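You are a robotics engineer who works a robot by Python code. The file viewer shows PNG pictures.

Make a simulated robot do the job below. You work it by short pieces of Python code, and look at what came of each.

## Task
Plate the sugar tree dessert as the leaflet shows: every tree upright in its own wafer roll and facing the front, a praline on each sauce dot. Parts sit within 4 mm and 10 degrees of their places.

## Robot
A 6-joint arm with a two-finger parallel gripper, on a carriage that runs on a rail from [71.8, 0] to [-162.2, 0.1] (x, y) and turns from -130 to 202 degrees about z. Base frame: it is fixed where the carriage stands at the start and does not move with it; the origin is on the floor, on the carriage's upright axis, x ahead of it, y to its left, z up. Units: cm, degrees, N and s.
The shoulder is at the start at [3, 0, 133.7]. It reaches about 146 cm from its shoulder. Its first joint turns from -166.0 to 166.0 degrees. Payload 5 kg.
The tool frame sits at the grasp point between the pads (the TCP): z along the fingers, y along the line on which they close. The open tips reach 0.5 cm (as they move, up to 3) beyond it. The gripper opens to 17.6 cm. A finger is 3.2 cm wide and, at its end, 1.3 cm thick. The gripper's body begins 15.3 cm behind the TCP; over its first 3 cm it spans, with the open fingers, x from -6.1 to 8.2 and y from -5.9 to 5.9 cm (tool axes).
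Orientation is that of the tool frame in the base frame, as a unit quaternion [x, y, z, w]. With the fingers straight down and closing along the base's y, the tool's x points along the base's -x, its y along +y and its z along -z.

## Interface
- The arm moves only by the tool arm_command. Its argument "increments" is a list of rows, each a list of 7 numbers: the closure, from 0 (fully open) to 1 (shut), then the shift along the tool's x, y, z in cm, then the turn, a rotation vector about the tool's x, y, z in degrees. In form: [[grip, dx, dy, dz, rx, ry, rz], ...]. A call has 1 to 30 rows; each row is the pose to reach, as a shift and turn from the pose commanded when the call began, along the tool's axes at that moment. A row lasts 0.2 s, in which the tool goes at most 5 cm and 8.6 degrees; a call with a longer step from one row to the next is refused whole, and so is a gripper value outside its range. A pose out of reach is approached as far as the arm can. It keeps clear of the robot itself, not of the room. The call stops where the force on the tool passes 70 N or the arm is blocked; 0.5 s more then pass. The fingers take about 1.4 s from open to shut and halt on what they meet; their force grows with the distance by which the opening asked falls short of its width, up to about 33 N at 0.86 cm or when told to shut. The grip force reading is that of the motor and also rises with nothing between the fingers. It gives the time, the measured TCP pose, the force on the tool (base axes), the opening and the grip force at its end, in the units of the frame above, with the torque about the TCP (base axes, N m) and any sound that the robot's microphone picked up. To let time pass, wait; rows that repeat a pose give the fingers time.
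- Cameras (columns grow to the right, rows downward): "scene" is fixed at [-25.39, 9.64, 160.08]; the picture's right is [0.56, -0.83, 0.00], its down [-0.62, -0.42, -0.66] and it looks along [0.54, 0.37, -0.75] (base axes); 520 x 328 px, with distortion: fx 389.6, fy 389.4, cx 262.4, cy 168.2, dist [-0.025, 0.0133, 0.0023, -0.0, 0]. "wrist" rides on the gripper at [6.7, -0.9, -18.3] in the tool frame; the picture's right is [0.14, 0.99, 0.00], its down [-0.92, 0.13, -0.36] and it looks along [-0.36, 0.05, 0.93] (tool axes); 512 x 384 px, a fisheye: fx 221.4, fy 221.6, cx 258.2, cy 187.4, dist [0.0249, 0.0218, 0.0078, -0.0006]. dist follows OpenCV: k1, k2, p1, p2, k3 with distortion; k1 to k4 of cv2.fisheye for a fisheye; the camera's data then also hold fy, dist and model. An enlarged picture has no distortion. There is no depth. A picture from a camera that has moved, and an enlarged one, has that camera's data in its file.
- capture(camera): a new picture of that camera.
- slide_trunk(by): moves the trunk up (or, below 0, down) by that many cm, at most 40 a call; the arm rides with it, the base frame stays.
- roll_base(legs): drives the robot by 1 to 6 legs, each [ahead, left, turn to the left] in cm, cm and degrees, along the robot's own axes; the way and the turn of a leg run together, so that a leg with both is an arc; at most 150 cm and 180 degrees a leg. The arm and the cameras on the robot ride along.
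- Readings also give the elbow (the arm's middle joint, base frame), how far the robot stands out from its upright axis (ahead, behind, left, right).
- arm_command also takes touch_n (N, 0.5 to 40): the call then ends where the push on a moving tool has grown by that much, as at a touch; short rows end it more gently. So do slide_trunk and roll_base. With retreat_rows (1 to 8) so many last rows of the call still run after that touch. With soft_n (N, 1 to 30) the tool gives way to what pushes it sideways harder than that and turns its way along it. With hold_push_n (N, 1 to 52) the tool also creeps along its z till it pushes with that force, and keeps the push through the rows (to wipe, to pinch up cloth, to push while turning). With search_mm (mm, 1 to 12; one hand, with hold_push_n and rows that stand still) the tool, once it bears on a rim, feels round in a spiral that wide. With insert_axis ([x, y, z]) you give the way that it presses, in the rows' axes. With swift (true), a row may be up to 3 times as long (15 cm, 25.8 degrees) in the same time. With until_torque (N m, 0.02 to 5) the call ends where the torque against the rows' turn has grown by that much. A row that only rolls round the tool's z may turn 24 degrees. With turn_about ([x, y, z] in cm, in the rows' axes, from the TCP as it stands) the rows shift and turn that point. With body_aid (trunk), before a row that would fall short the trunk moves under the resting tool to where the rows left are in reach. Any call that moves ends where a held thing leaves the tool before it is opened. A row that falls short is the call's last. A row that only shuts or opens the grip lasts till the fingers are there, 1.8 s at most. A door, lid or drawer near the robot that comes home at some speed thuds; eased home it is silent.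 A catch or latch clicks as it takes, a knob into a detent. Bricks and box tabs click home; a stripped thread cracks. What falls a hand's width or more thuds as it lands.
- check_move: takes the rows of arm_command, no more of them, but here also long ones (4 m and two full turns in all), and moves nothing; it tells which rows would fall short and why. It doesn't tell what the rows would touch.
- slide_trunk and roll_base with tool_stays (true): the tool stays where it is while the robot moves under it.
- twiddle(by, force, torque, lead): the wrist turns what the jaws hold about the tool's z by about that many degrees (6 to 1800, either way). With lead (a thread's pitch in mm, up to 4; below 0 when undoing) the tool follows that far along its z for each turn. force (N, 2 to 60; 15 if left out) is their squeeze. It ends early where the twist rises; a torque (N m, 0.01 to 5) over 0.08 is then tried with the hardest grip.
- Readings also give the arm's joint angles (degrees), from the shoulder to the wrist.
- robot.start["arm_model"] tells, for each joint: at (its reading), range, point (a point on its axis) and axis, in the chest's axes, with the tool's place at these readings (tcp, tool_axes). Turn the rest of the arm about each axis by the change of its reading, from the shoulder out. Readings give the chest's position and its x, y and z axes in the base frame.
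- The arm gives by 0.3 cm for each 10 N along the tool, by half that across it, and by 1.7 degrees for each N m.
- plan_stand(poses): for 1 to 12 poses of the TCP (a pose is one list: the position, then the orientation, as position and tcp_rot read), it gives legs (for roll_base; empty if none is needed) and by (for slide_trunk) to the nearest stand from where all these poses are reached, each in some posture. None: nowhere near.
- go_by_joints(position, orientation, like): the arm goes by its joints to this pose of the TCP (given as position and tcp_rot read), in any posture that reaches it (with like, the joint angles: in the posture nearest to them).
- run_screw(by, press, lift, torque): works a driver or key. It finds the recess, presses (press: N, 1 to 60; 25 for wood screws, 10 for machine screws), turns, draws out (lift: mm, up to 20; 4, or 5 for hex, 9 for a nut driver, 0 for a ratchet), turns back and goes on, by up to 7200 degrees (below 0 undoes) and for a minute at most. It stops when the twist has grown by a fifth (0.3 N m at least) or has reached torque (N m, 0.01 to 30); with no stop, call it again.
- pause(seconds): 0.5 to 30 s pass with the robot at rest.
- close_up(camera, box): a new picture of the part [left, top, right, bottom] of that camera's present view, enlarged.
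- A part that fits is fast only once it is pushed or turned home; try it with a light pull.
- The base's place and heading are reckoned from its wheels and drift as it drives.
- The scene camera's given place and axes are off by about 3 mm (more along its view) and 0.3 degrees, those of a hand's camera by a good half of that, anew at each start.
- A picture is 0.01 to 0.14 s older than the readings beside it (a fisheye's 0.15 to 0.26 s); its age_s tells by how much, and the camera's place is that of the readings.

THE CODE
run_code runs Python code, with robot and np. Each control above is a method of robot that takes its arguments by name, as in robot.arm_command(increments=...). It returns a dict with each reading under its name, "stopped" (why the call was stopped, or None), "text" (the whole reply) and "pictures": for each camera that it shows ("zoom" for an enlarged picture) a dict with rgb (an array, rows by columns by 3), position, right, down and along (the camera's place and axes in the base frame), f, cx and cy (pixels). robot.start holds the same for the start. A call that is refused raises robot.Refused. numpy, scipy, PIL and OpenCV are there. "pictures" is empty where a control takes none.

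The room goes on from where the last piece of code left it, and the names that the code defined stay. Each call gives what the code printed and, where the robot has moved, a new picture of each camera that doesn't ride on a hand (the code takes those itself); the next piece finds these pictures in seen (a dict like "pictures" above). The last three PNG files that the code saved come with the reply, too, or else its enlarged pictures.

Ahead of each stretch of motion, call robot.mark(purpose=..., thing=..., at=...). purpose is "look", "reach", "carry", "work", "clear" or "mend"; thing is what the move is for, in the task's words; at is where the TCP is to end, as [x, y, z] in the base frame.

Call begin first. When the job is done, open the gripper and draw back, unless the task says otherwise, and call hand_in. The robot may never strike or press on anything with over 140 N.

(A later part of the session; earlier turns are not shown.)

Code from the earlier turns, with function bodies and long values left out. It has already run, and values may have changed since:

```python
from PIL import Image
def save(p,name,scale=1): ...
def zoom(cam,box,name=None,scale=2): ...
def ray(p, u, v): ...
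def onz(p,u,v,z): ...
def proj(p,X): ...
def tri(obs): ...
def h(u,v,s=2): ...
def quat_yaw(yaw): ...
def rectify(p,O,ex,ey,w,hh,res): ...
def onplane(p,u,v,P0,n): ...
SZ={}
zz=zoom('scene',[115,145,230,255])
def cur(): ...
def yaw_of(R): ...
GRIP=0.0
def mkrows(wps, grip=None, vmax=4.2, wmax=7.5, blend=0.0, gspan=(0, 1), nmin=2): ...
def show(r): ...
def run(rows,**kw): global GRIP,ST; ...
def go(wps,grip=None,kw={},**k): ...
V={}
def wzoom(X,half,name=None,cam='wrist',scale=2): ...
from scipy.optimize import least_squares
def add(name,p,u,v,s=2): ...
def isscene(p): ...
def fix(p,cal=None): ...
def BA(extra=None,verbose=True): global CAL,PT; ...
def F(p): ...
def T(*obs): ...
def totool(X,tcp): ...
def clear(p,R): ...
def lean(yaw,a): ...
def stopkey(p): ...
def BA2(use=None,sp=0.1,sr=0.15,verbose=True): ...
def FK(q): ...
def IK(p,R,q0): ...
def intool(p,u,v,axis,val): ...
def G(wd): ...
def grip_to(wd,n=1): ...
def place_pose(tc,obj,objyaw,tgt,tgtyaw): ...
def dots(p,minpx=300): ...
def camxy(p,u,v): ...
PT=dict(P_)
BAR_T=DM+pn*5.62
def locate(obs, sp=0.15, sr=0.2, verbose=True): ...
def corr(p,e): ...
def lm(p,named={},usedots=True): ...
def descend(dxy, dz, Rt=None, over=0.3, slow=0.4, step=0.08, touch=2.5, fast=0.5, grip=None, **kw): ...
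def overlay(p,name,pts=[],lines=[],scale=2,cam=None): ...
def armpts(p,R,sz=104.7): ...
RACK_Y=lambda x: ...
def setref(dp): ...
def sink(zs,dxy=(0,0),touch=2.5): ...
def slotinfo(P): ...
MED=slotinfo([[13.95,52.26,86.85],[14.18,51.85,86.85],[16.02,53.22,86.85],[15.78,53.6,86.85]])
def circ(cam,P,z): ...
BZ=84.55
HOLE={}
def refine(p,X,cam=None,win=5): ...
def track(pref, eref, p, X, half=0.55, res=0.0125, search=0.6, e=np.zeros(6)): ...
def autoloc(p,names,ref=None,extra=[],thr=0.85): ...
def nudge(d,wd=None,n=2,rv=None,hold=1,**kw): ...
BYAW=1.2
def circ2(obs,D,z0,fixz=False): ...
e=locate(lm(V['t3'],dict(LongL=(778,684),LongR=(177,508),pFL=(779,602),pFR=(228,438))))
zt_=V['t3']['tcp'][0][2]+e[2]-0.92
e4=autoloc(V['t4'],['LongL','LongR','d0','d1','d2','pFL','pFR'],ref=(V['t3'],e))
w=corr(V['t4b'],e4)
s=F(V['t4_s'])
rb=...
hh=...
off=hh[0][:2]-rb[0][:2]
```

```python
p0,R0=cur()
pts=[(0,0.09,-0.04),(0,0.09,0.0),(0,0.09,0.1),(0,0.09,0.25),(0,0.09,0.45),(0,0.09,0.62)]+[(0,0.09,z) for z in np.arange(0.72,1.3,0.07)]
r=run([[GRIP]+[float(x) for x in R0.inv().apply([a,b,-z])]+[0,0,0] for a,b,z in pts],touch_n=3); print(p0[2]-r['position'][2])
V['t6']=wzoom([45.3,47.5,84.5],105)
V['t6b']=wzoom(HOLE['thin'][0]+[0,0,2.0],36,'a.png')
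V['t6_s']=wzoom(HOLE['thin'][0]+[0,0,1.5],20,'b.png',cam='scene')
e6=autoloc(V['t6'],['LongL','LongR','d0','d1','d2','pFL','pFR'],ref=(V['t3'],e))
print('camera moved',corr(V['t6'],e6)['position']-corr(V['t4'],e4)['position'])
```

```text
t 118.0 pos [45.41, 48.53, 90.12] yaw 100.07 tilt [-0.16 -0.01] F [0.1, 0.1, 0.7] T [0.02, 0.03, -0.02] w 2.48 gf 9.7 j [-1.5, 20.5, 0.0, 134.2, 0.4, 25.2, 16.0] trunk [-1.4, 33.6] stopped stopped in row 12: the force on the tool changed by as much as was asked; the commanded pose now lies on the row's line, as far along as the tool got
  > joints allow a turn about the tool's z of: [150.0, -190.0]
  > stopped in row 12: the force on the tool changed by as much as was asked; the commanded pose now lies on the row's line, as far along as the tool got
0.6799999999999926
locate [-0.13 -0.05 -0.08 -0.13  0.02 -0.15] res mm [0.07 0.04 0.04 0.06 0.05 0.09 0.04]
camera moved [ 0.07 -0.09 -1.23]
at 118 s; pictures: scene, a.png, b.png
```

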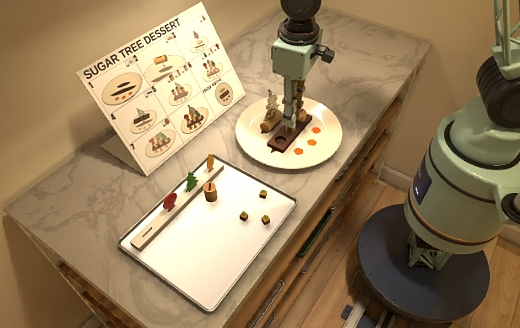

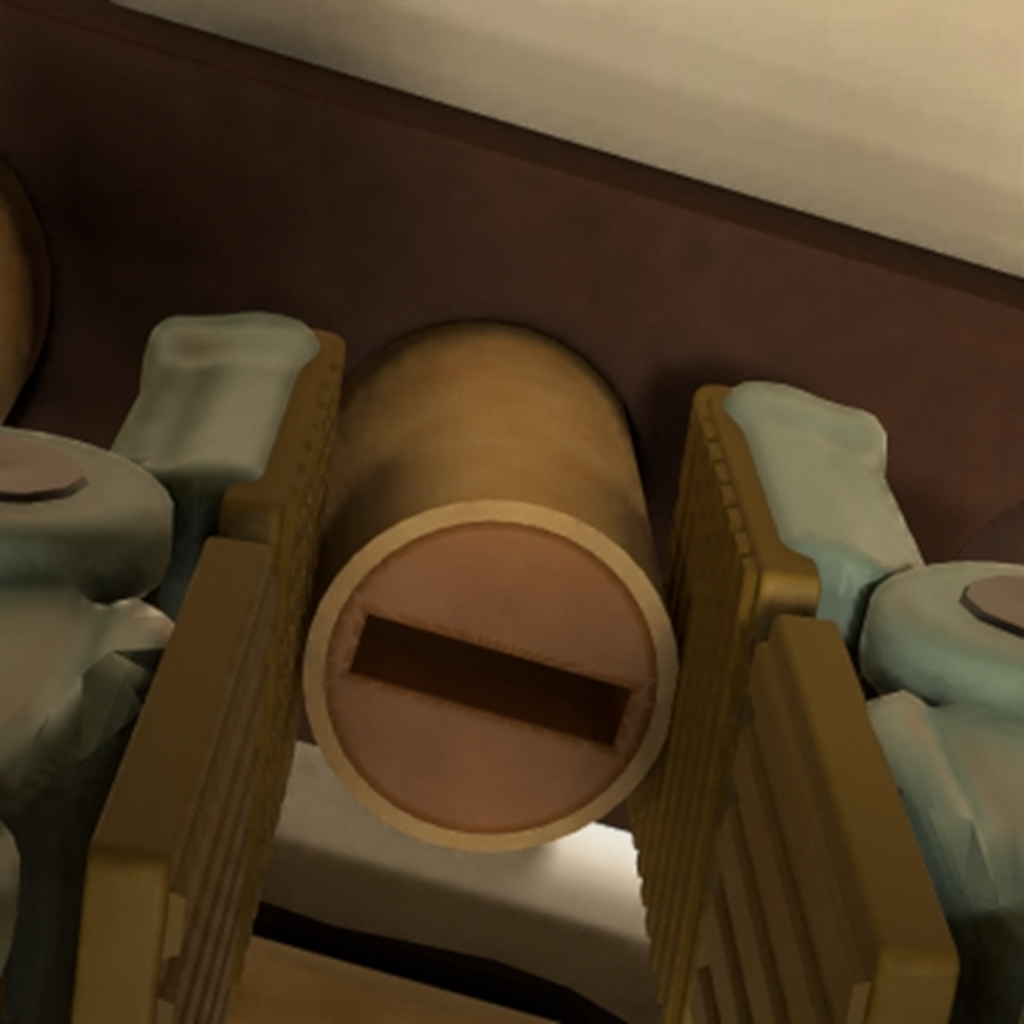

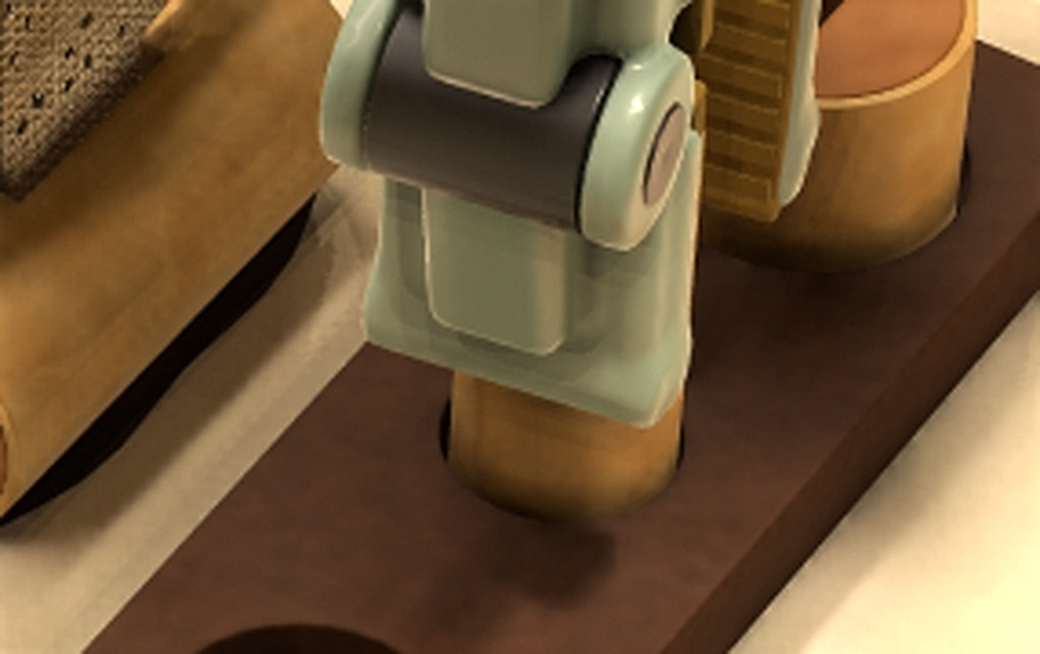

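```python
robot.mark(purpose='clear',thing='thin wafer roll',at=[45.4,48.5,94])
r=grip_to(3.2)
p,R=cur(); mc=MED[0]
wps=[(p+[0,0,4.6],R),([18,50.5,94.2],62),([mc[0],mc[1],93.6],62),([mc[0],mc[1],91.0],62)]
rows=mkrows(wps,grip=G(4.1),gspan=(0.3,0.7),blend=2.2,vmax=4.0); rows+=[rows[-1]]; print(len(rows),robot.check_move(increments=rows)['text'])
robot.mark(purpose='reach',thing='medium wafer roll',at=[float(mc[0]),float(mc[1]),87.9])
r=run(rows)
V['m1']=wzoom(mc+[0,0.5,-0.5],62,'a.png')
SZ['thin_placed']=wzoom(BAR_T+[0,0,2],40,'b.png',cam='scene')
```

```text
t 118.5 pos [45.41, 48.53, 90.12] yaw 100.07 tilt [-0.16 -0.01] F [-0.4, 1.0, 0.6] T [-0.01, 0.01, 0.0] w 3.16 gf 0.2 j [-1.5, 20.5, 0.0, 134.2, 0.4, 25.2, 16.0] trunk [-1.4, 33.6] stopped None
  > mean force: [-0.03, -0.06, 0.27]
  > joints allow a turn about the tool's z of: [150.0, -190.0]
13 every row is in reach
t 121.3 pos [14.85, 52.68, 91.04] yaw 62.10 tilt [0.51 0.04] F [0.4, -0.6, -2.2] T [-0.04, -0.04, 0.0] w 4.03 gf 0.0 j [-22.1, 33.0, 0.0, 106.0, -0.4, 41.4, 75.3] trunk [-1.4, 33.6] stopped None
  > joints allow a turn about the tool's z of: [90.0, -240.0]
at 121 s; pictures: scene, a.png, b.png
```

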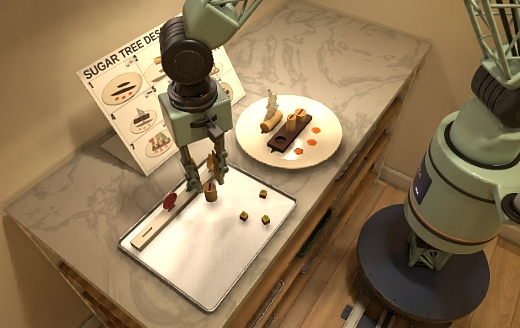

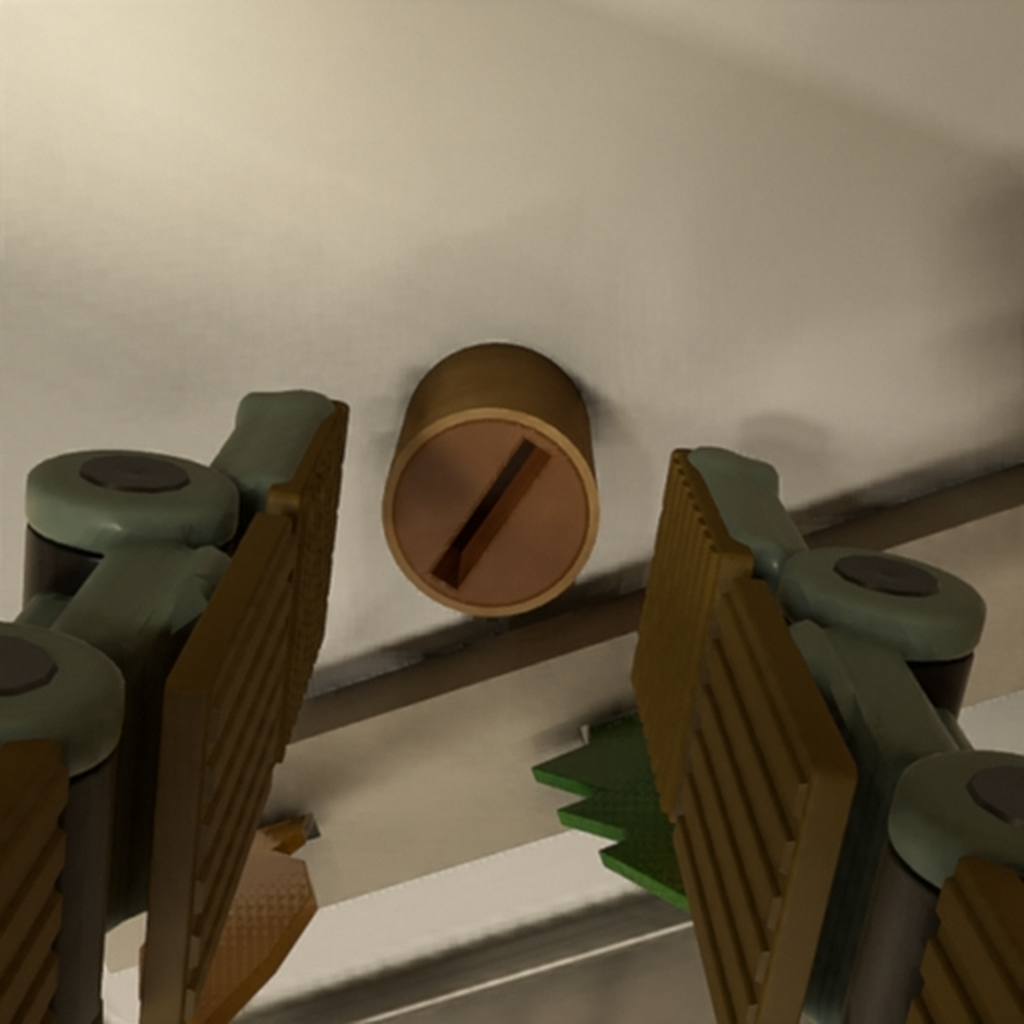

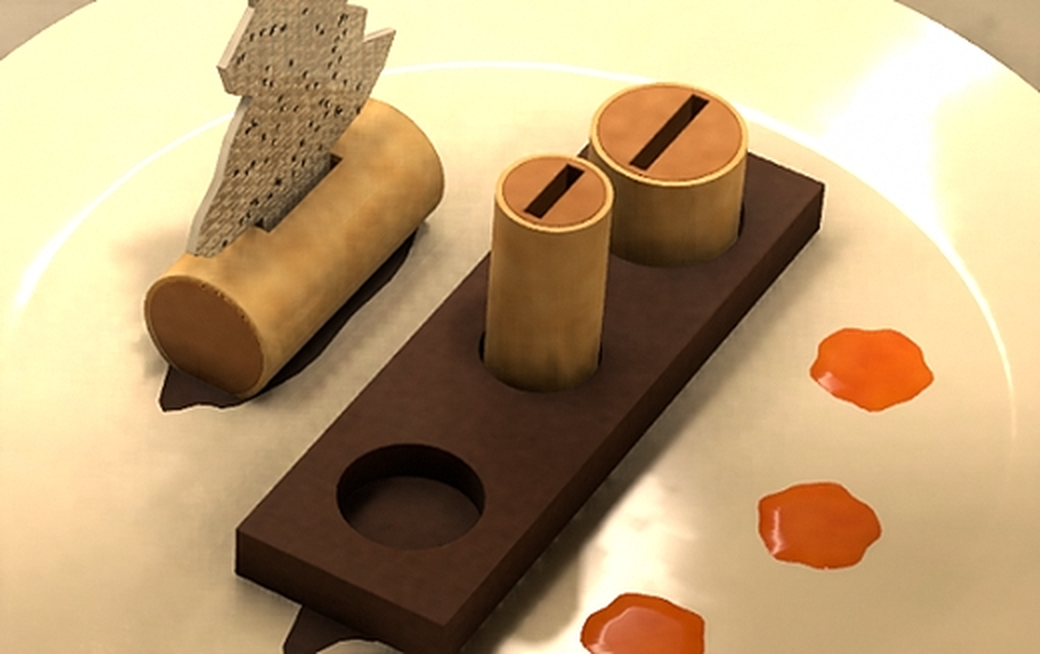

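```python
w=F(V['m1']); tc=w['tcp']
c,dia=circ(w,[(383,508),(600,515),(492,407),(491,617)],86.85); ct=totool(c,tc); print(c,dia,ct)
sl=slotinfo([onz(w,*h(*q),86.85) for q in [(528,437),(552,456),(456,590),(430,572)]]); print(sl)
print('knuckle corner',tc[0]+tc[1].apply([-1.7,4.9,0]))
d=tc[1].apply([ct[0]+0.12,ct[1],0])
r=nudge([d[0],d[1],-(ct[2]-3.0+1.9)],wd=3.7,n=4,hold=0)
r=grip_to(dia-0.36,2)
V['m2']=wzoom(mc+[0,0,-0.5],45,'a.png')
```

```text
[14.93 52.69 86.85] 2.967210783902591 [-0.03 -0.03  4.19]
(array([14.94, 52.69, 86.85]), np.float64(35.4498562940819), np.float64(2.329711019219313))
knuckle corner [11.31 56.48 91.01]
t 122.6 pos [14.85, 52.59, 88.01] yaw 62.10 tilt [-0.08  0.35] F [0.9, -0.1, -1.1] T [0.0, 0.03, 0.0] w 3.69 gf 0.0 j [-22.0, 34.6, 0.0, 107.6, -0.2, 37.6, 75.0] trunk [-1.4, 33.6] stopped None
  > joints allow a turn about the tool's z of: [90.0, -240.0]
t 123.6 pos [14.84, 52.59, 88.02] yaw 62.10 tilt [-0.08  0.35] F [0.1, 0.2, 1.2] T [0.02, 0.02, 0.02] w 2.95 gf 10.6 j [-22.0, 34.6, 0.0, 107.6, -0.2, 37.6, 75.0] trunk [-1.4, 33.6] stopped None
  > mean force: [-0.17, -0.03, 0.14]
  > joints allow a turn about the tool's z of: [90.0, -240.0]
at 124 s; pictures: scene, a.png
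```

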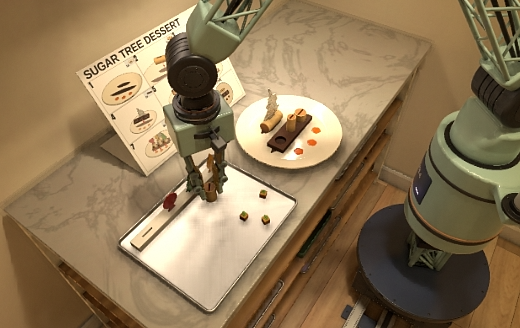

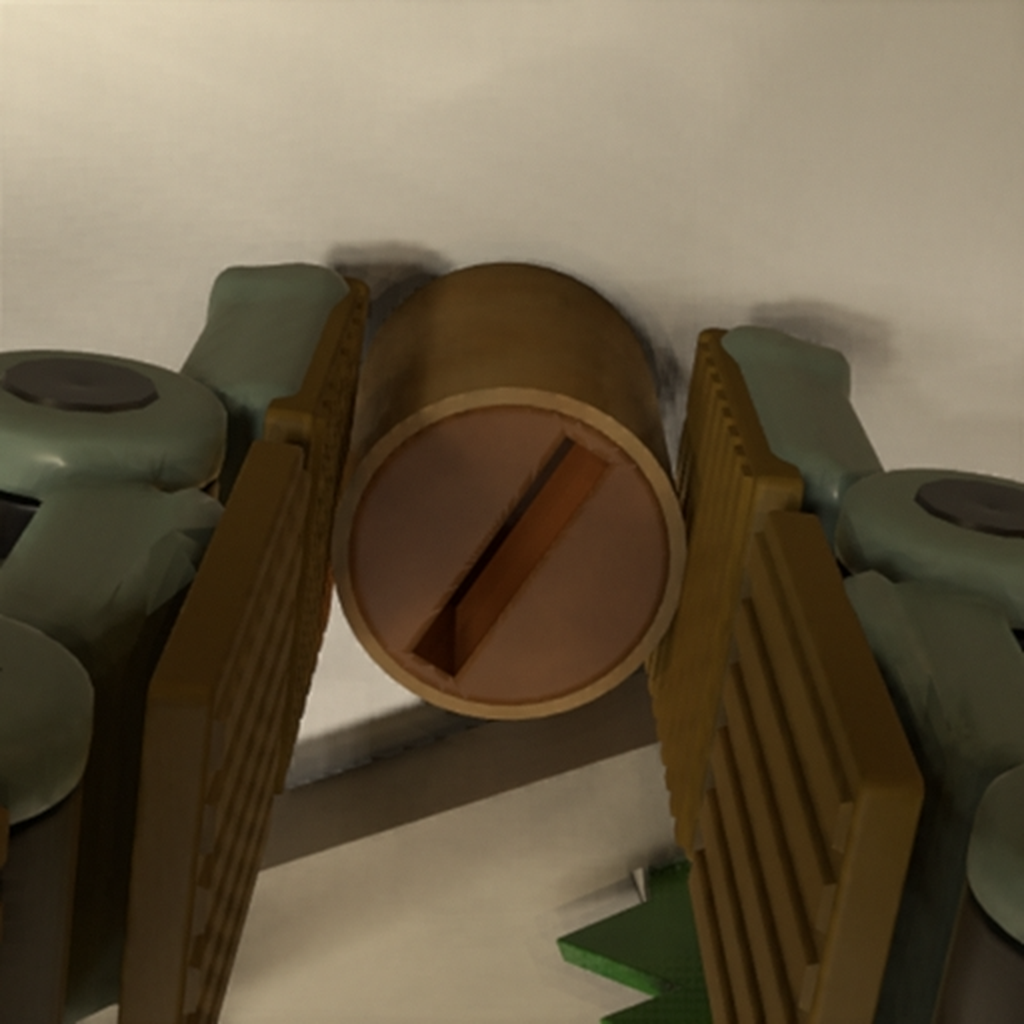

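```python
w=F(V['m2']); tc=w['tcp']
c,dia=circ(w,[(333,545),(687,555),(512,386),(511,720)],86.85); print(c,dia,totool(c,tc))
sl=slotinfo([onz(w,*h(*q),86.85) for q in [(567,435),(610,463),(454,678),(411,651)]]); print(sl)
s=F(SZ['thin_placed'])
for k,q in dict(pFR=(824,184),pFL=(444,628),pBL=(236,531)).items(): print(k,onz(s,*h(*q),BZ)-PT[k])
p,R=cur()
Pp,Rp=place_pose((p,R),c,sl[1],[*HOLE['med'][0][:2],83.62+4.35],BYAW); print(Pp,yaw_of(Rp))
hov=Pp+[0,0,0.93+0.8]
wps=[(p+[0,-0.3,4.6],R),([24,49,93],45),(np.r_[hov[:2],94.0],Rp),(hov,Rp)]
rows=mkrows(wps,blend=2.0,vmax=3.6); rows+=[rows[-1]]*2; print(len(rows),robot.check_move(increments=rows)['text'])
robot.mark(purpose='carry',thing='medium wafer roll',at=[float(x) for x in Pp])
r=run(rows)
V['m3']=wzoom([41,47.5,84.5],100,'a.png')
V['m3b']=wzoom(HOLE['med'][0]+[0,0,2.2],38,'b.png')
V['m3_s']=wzoom(HOLE['med'][0]+[0,0,2.5],24,'c.png',cam='scene')
```

```text
[14.85 52.72 86.85] 2.997800616631211 [-0.12  0.04  1.17]
(array([14.86, 52.73, 86.85]), np.float64(35.89330891163385), np.float64(2.348719498306876))
pFR [0.01 0.01 0.  ]
pFL [-0.   -0.01  0.  ]
pBL [ 0.01 -0.02  0.  ]
[39.89 48.49 89.14] 27.41157806531906
13 every row is in reach
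t 126.3 pos [40.05, 48.6, 91.0] yaw 27.54 tilt [0.33 0.08] F [0.1, 0.8, 0.1] T [-0.01, 0.04, -0.02] w 2.95 gf 11.0 j [-6.8, 21.4, 0.0, 130.6, -0.4, 28.2, 94.6] trunk [-1.4, 33.6] stopped None
  > mean force: [-0.02, -0.17, -0.94]
  > joints allow a turn about the tool's z of: [70.0, -260.0]
at 126 s; pictures: scene, a.png, b.png, c.png
```

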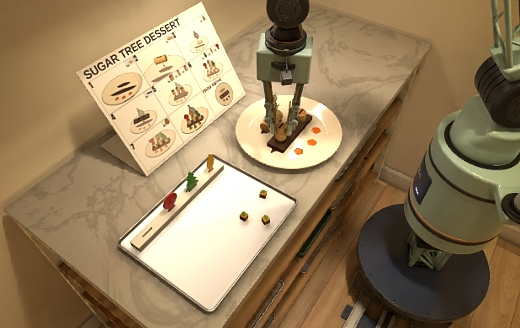

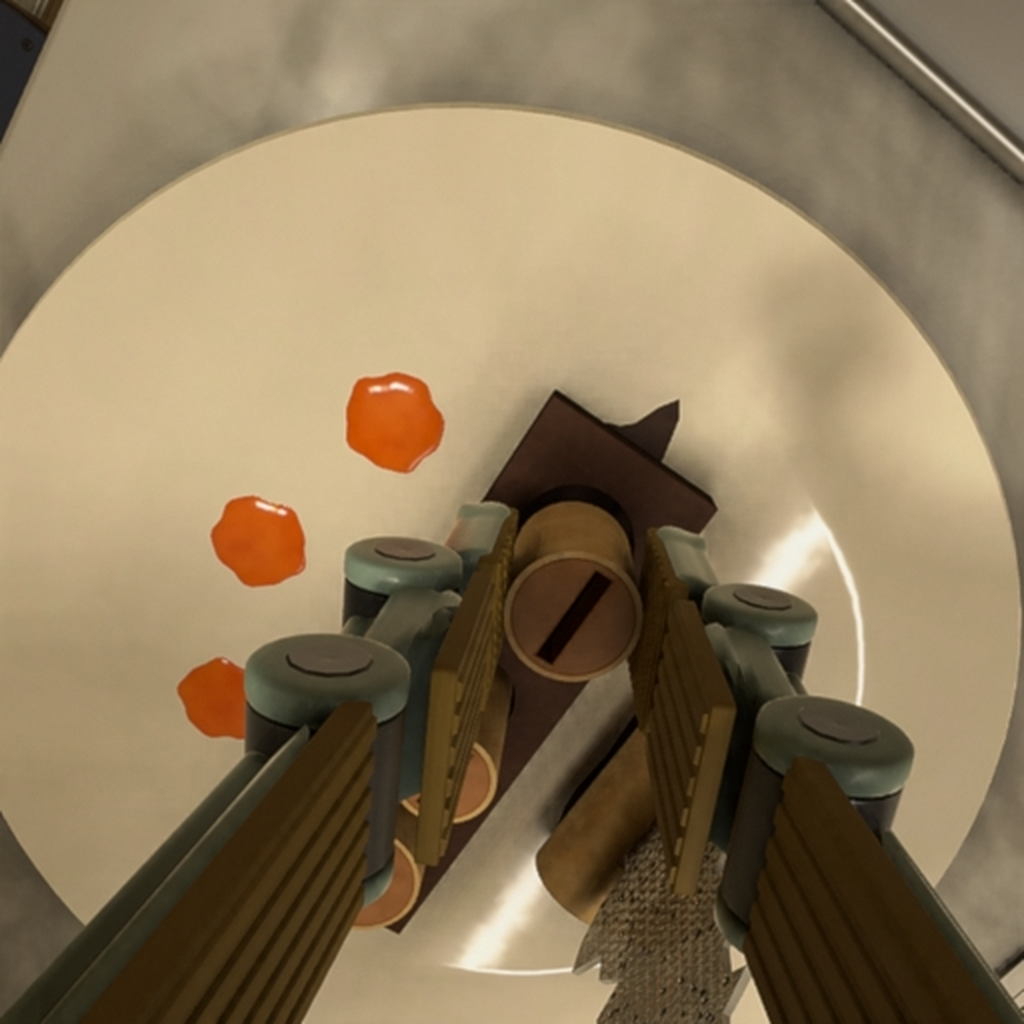

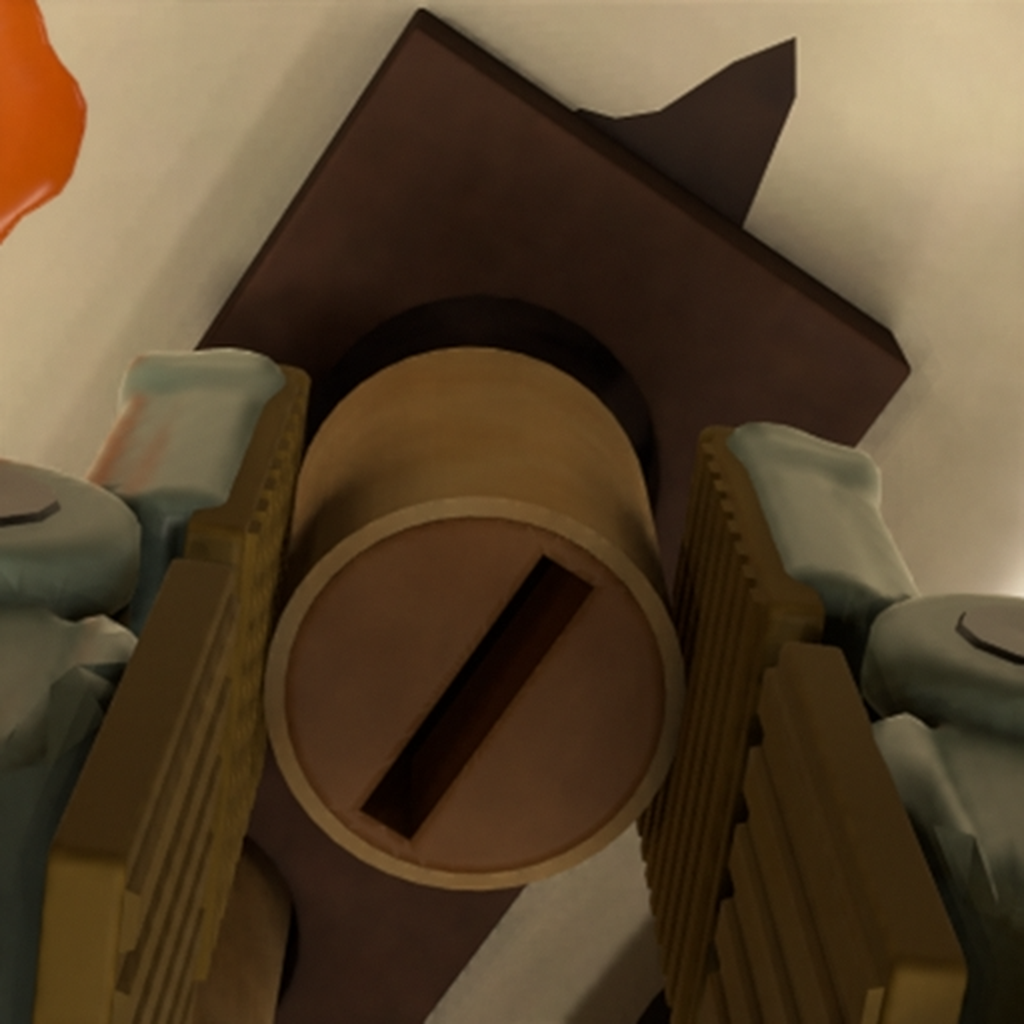

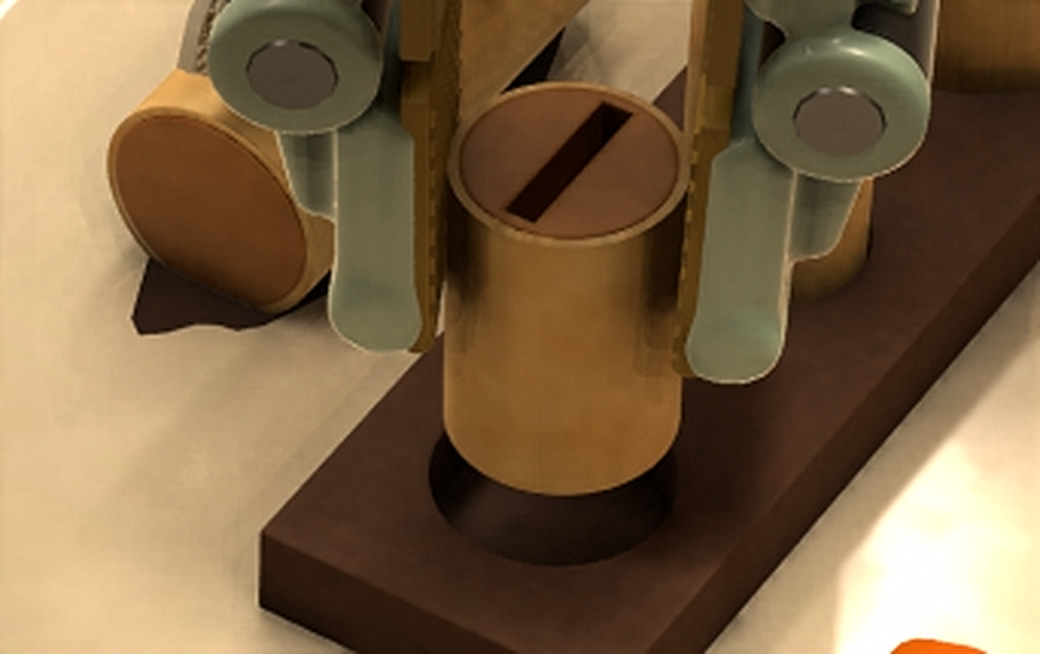

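```python
PT['pBR']=PT['pFR']+PT['pBL']-PT['pFL']
e=locate(lm(V['m3'],dict(pBR=(399,935)))+lm(V['m3b'],dict(LongL=(795,38),pFL=(414,20),pBL=(911,371)),usedots=False))
w=corr(V['m3b'],e); s=F(V['m3_s'])
rb=circ2([(w,[(305,450),(370,377),(470,347),(570,377),(630,445)]),(s,[(444,425),(485,474),(562,495),(635,477),(677,432)])],2.96,85.4); print('bottom',rb)
hh=circ2([(w,[(335,362),(400,313),(485,295),(580,327),(640,392)]),(s,[(429,478),(470,541),(555,566),(635,546),(678,485)])],3.18,BZ); print('hole',hh,HOLE['med'])
Q=[tri([(w,*h(*a)),(s,*h(*b))]) for a,b in [((544,554),(535,224)),((595,587),(502,211)),((410,840),(602,102)),((359,808),(635,113))]]
print(slotinfo([q[0] for q in Q]),[q[1] for q in Q])
```

```text
locate [-0.04  0.14 -0.13 -0.04  0.06  0.01] res mm [0.24 0.17 0.44 2.01 0.13 0.3  0.69]
bottom (array([40.08, 48.59, 85.58]), np.float64(0.022))
hole (array([39.99, 48.59, 84.5 ]), np.float64(0.007)) (array([39.97, 48.6 , 84.55]), np.float64(3.2002888999200994))
(array([40.06, 48.66, 89.83]), np.float64(0.791239570118521), np.float64(2.3060357903787603)) [[0.017, 0.017], [0.0, 0.0], [0.004, 0.004], [0.019, 0.019]]
at 126 s; pictures: none, as the robot has not moved
```

```python
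r=nudge([-0.09,-0.01,-0.75],n=2,hold=2)
V['m4']=wzoom([41,47.5,84.5],100)
V['m4b']=wzoom(HOLE['med'][0]+[0,0,2.0],36,'a.png')
V['m4_s']=wzoom(HOLE['med'][0]+[0,0,2.2],24,'b.png',cam='scene')
e4=autoloc(V['m4'],['LongL','d0','d1','pFL','pBL','pBR'],ref=(V['m3'],e))
```

```text
t 127.3 pos [39.81, 48.58, 90.06] yaw 27.54 tilt [ 0.25 -0.06] F [-0.1, 0.0, -0.7] T [-0.04, -0.03, 0.01] w 2.95 gf 10.6 j [-6.9, 22.1, 0.0, 130.9, -0.3, 27.1, 94.6] trunk [-1.4, 33.6] stopped None
  > mean force: [-0.22, -0.14, -0.59]
  > joints allow a turn about the tool's z of: [70.0, -260.0]
locate [ 0.06 -0.05 -0.12 -0.1   0.09  0.03] res mm [0.04 0.07 0.13 0.03 0.07 0.1 ]
at 127 s; pictures: scene, a.png, b.png
```

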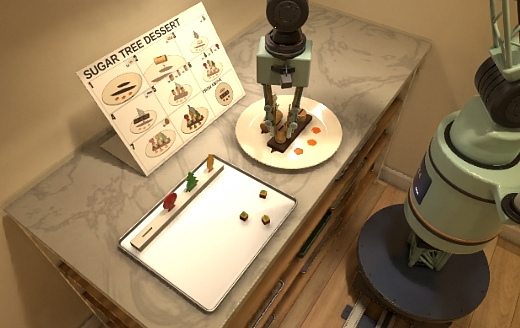

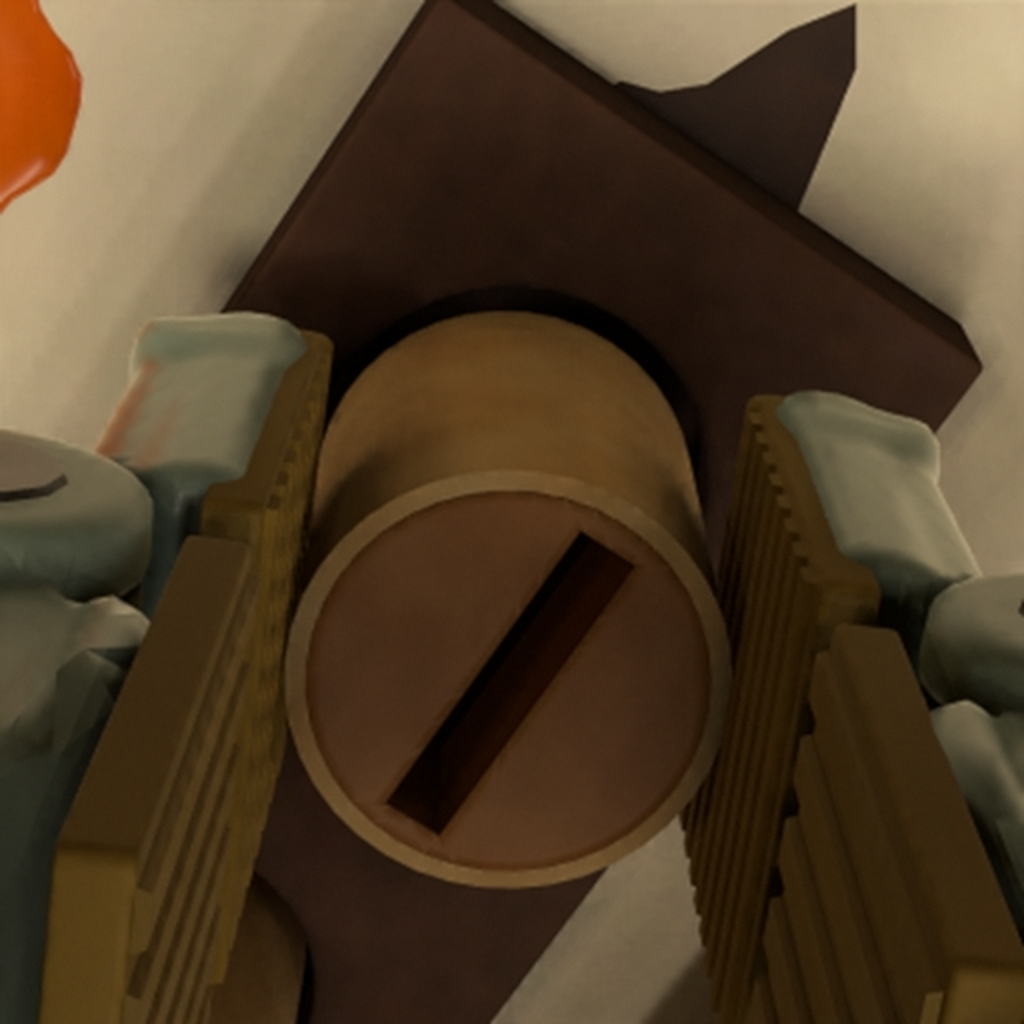

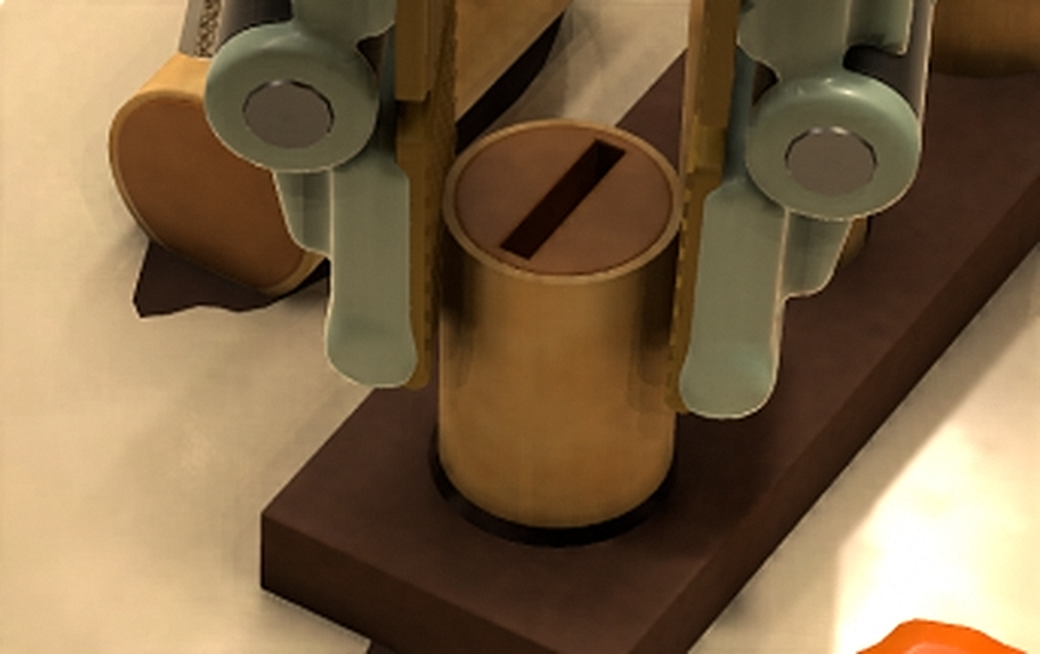

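```python
r=sink([0.1,0.22,0.36,0.55,0.75,0.88]+list(np.arange(0.96,1.6,0.07)),touch=3)
V['m5']=wzoom([41,47.5,84.5],100)
V['m5b']=wzoom(HOLE['med'][0]+[0,0,2.0],40,'a.png')
V['m5_s']=wzoom(HOLE['med'][0]+[0,0,2.2],24,'b.png',cam='scene')
e5=autoloc(V['m5'],['LongL','d0','d1','pFL','pBL','pBR'],ref=(V['m3'],e))
print('camera moved',corr(V['m5'],e5)['position']-corr(V['m3'],e)['position'])
```

```text
t 129.8 pos [39.98, 48.45, 89.16] yaw 27.54 tilt [0.22 0.05] F [-0.1, -0.1, 0.9] T [0.01, 0.0, 0.04] w 2.95 gf 10.4 j [-6.9, 23.0, 0.0, 131.4, -0.3, 25.7, 94.6] trunk [-1.4, 33.6] stopped stopped in row 10: the force on the tool changed by as much as was asked; the commanded pose now lies on the row's line, as far along as the tool got
  > joints allow a turn about the tool's z of: [70.0, -260.0]
  > stopped in row 10: the force on the tool changed by as much as was asked; the commanded pose now lies on the row's line, as far along as the tool got
went down 0.9000000000000057
locate [ 0.05  0.04 -0.02 -0.09  0.13 -0.01] res mm [0.15 0.06 0.19 0.01 0.08 0.14]
camera moved [ 0.02 -0.01 -1.84]
at 130 s; pictures: scene, a.png, b.png
```

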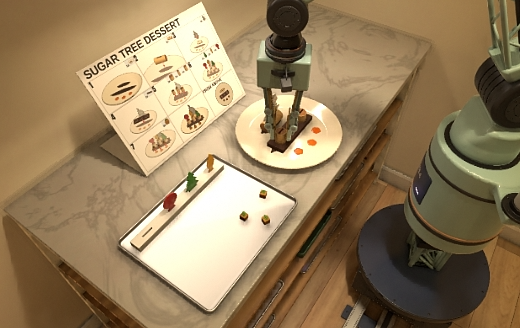

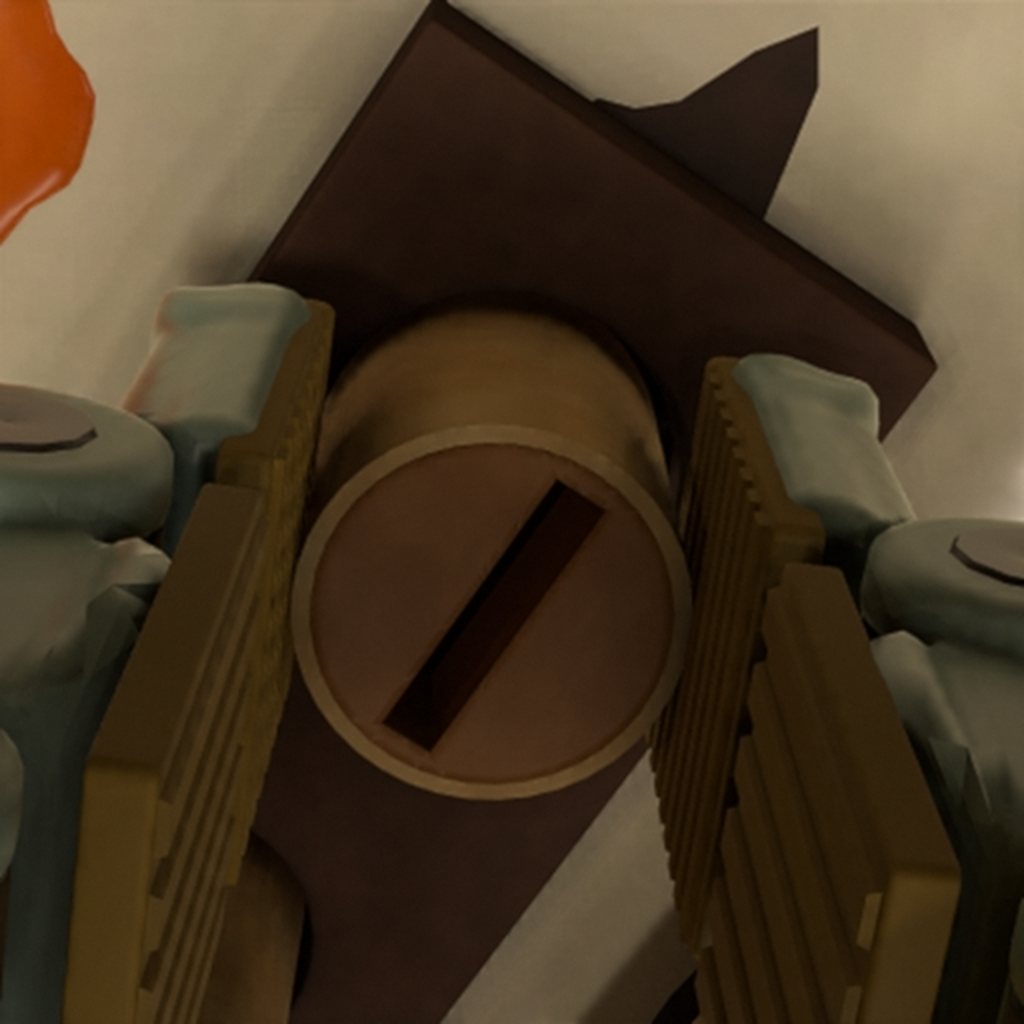

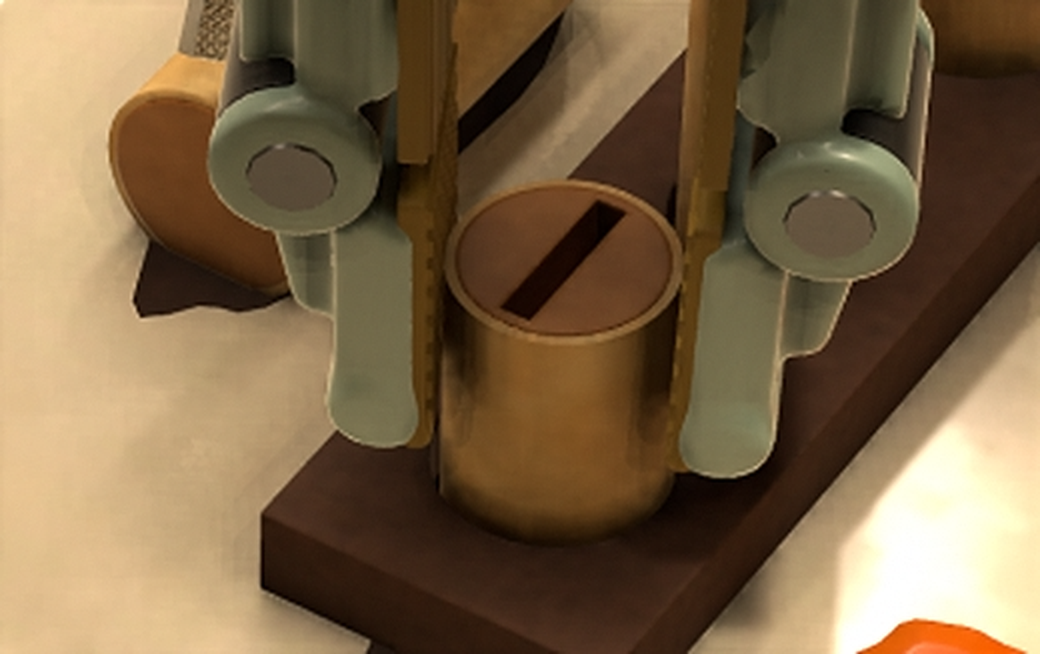

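```python
Image.fromarray(rectify(F(zz),np.array([3,57.4,83.]),np.array([1.,0,0]),np.array([0,0,1.]),21,9,0.015)).save('c.png')
GS=np.array([onz(F(SZ['green']),*h(*q),84.2) for q in [(411,435),(514,335)]]); OS=np.array([onz(F(SZ['orange']),*h(*q),84.2) for q in [(554,619),(630,547),(532,607)]]); print(GS,OS)
gx=GS[:,0].mean(); ox=OS[:2,0].mean()
robot.mark(purpose='clear',thing='medium wafer roll',at=[40,48.5,93.5])
r=grip_to(3.7)
p,R=cur()
wps=[(p+[0,0,5.5],R),([28,53,96],10),([gx,57.55,96.3],0),([gx,57.55,94.3],0)]
rows=mkrows(wps,grip=G(2.2),gspan=(0.35,0.8),blend=2.2,vmax=4.0); rows+=[rows[-1]]*2; print(len(rows),robot.check_move(increments=rows)['text'])
robot.mark(purpose='reach',thing='green sugar tree',at=[float(gx),57.55,89.9])
r=run(rows)
V['e1']=wzoom([gx-1,57.55,86],58,'a.png')
SZ['rolls']=wzoom(BAR_T+[0,0,3.5],32,'b.png',cam='scene')
```

```text
[[12.42 57.38 84.2 ]
 [15.23 57.37 84.2 ]] [[19.9  57.37 84.2 ]
 [21.74 57.34 84.2 ]
 [19.9  57.81 84.2 ]]
t 130.6 pos [39.98, 48.45, 89.16] yaw 27.54 tilt [0.22 0.05] F [-0.7, -0.4, 0.5] T [-0.01, -0.03, 0.03] w 3.74 gf 0.0 j [-6.9, 23.0, 0.0, 131.4, -0.3, 25.7, 94.6] trunk [-1.4, 33.6] stopped None
  > mean force: [-0.18, 0.1, 0.21]
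  > joints allow a turn about the tool's z of: [70.0, -260.0]
13 every row is in reach
t 133.4 pos [13.69, 57.62, 94.19] yaw -0.11 tilt [0.11 0.11] F [0.5, -0.2, 0.2] T [0.01, 0.0, 0.03] w 2.21 gf 0.1 j [-19.9, 33.8, 0.0, 99.1, 0.0, 47.1, 134.9] trunk [-1.4, 33.6] stopped None
  > mean force: [0.03, 0.14, -1.11]
  > joints allow a turn about the tool's z of: [30.0, -300.0]
at 133 s; pictures: scene, c.png, a.png, b.png
```

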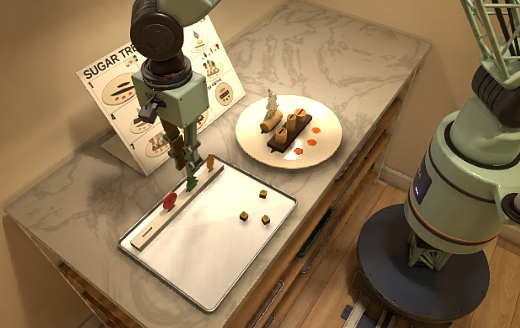

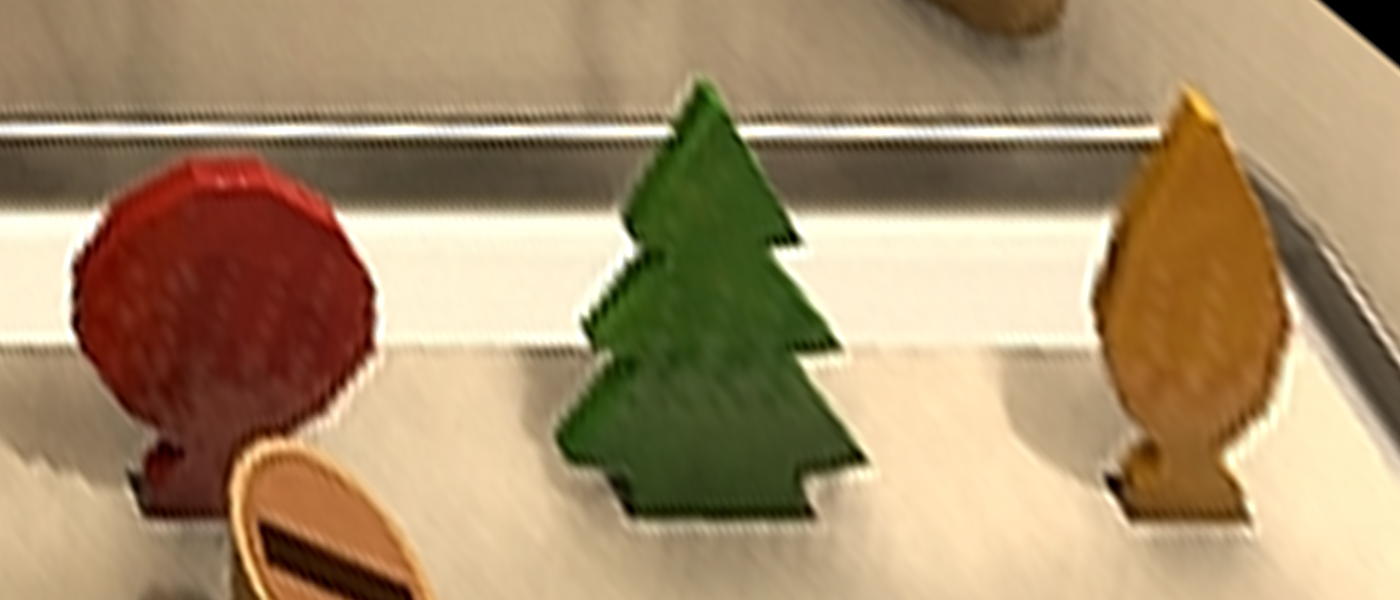

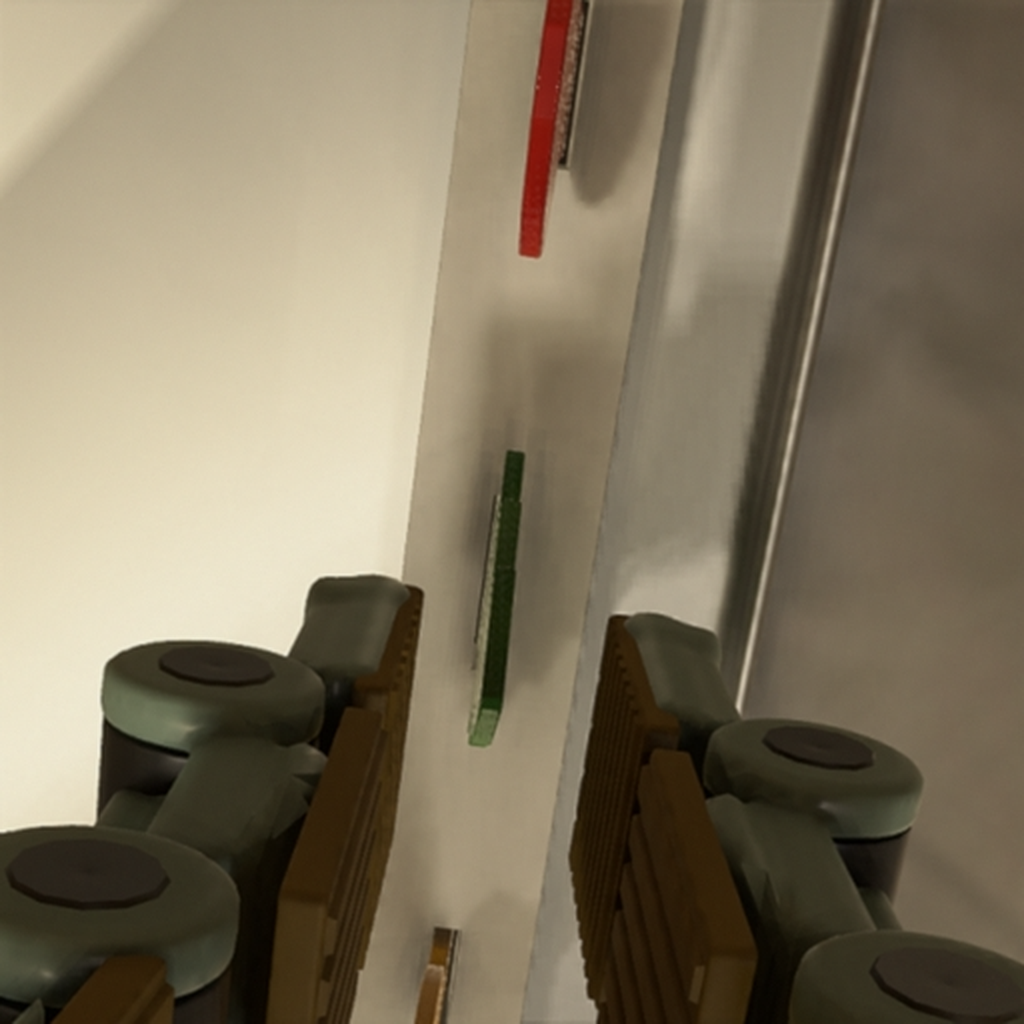

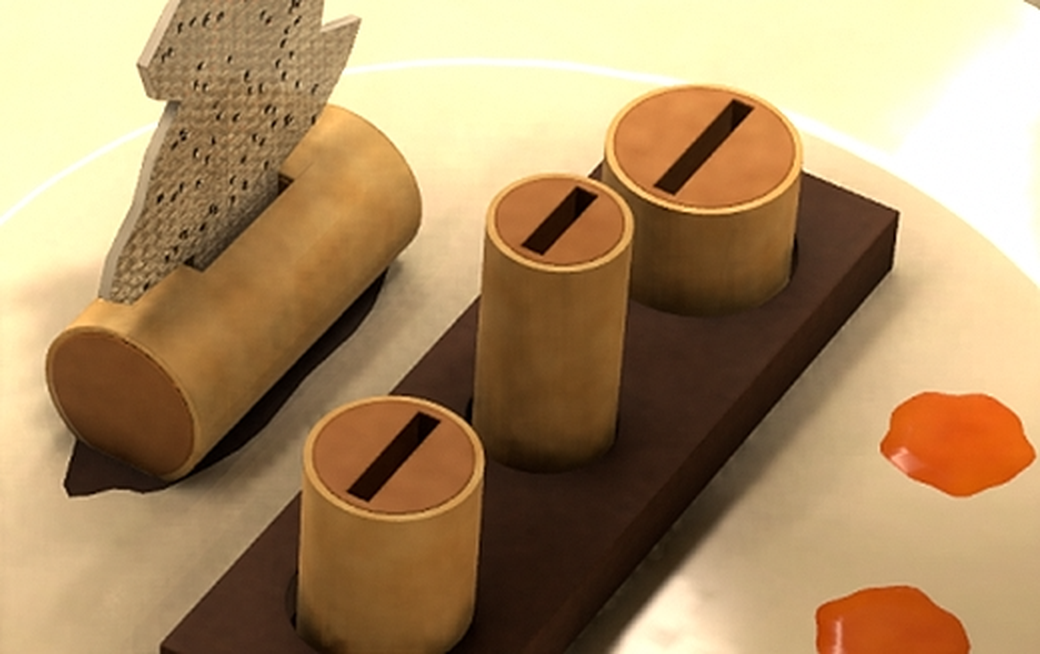

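```python
def rackoff(p,front,back,pads):
    w=F(p); tc=p['tcp']
    f=np.array([totool(onz(w,*h(*q),84.2),tc) for q in front]); b=np.array([totool(onz(w,*h(*q),84.2),tc) for q in back])
    pf=np.polyfit(f[:,0],f[:,1],1); pb=np.polyfit(b[:,0],b[:,1],1)
    pd=np.mean([intool(p,*q,2,2.85)[1] for q in pads])
    print('rack y %.3f width %.2f angle %.2f pads %.3f'%((pf[1]+pb[1])/2,pb[1]-pf[1],np.degrees((pf[0]+pb[0])/2),pd))
    return (pf[1]+pb[1])/2-pd
oy=rackoff(V['e1'],[(471,0),(403,580)],[(684,0),(524,1020)],[(424,592),(609,618)])
w=F(V['e1']); tc=w['tcp']
S=[totool(onz(w,*h(*q),84.2),tc) for q in [(498,495),(474,668)]]; print(S)
ox_=(S[0][0]+S[1][0])/2
d=tc[1].apply([ox_+0.1,oy+0.03,0]); print(d)
r=nudge([d[0],d[1],-4.2],wd=1.5,n=4,hold=2)
V['e2']=wzoom([gx-1,57.55,85.5],58,'a.png')
```

```text
rack y -0.057 width 3.00 angle -0.19 pads 0.029
[array([ 1.37, -0.24,  9.99]), array([-1.48, -0.24,  9.99])]
[-0.05 -0.06 -0.  ]
t 135.1 pos [13.57, 57.61, 90.06] yaw -0.11 tilt [ 0.11 -0.23] F [-0.4, 0.0, 0.0] T [-0.02, 0.0, 0.0] w 1.44 gf 0.0 j [-19.9, 36.3, 0.0, 100.3, 0.0, 43.6, 135.0] trunk [-1.4, 33.6] stopped None
  > mean force: [0.11, 0.01, -0.44]
  > joints allow a turn about the tool's z of: [30.0, -300.0]
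at 135 s; pictures: scene, a.png
```

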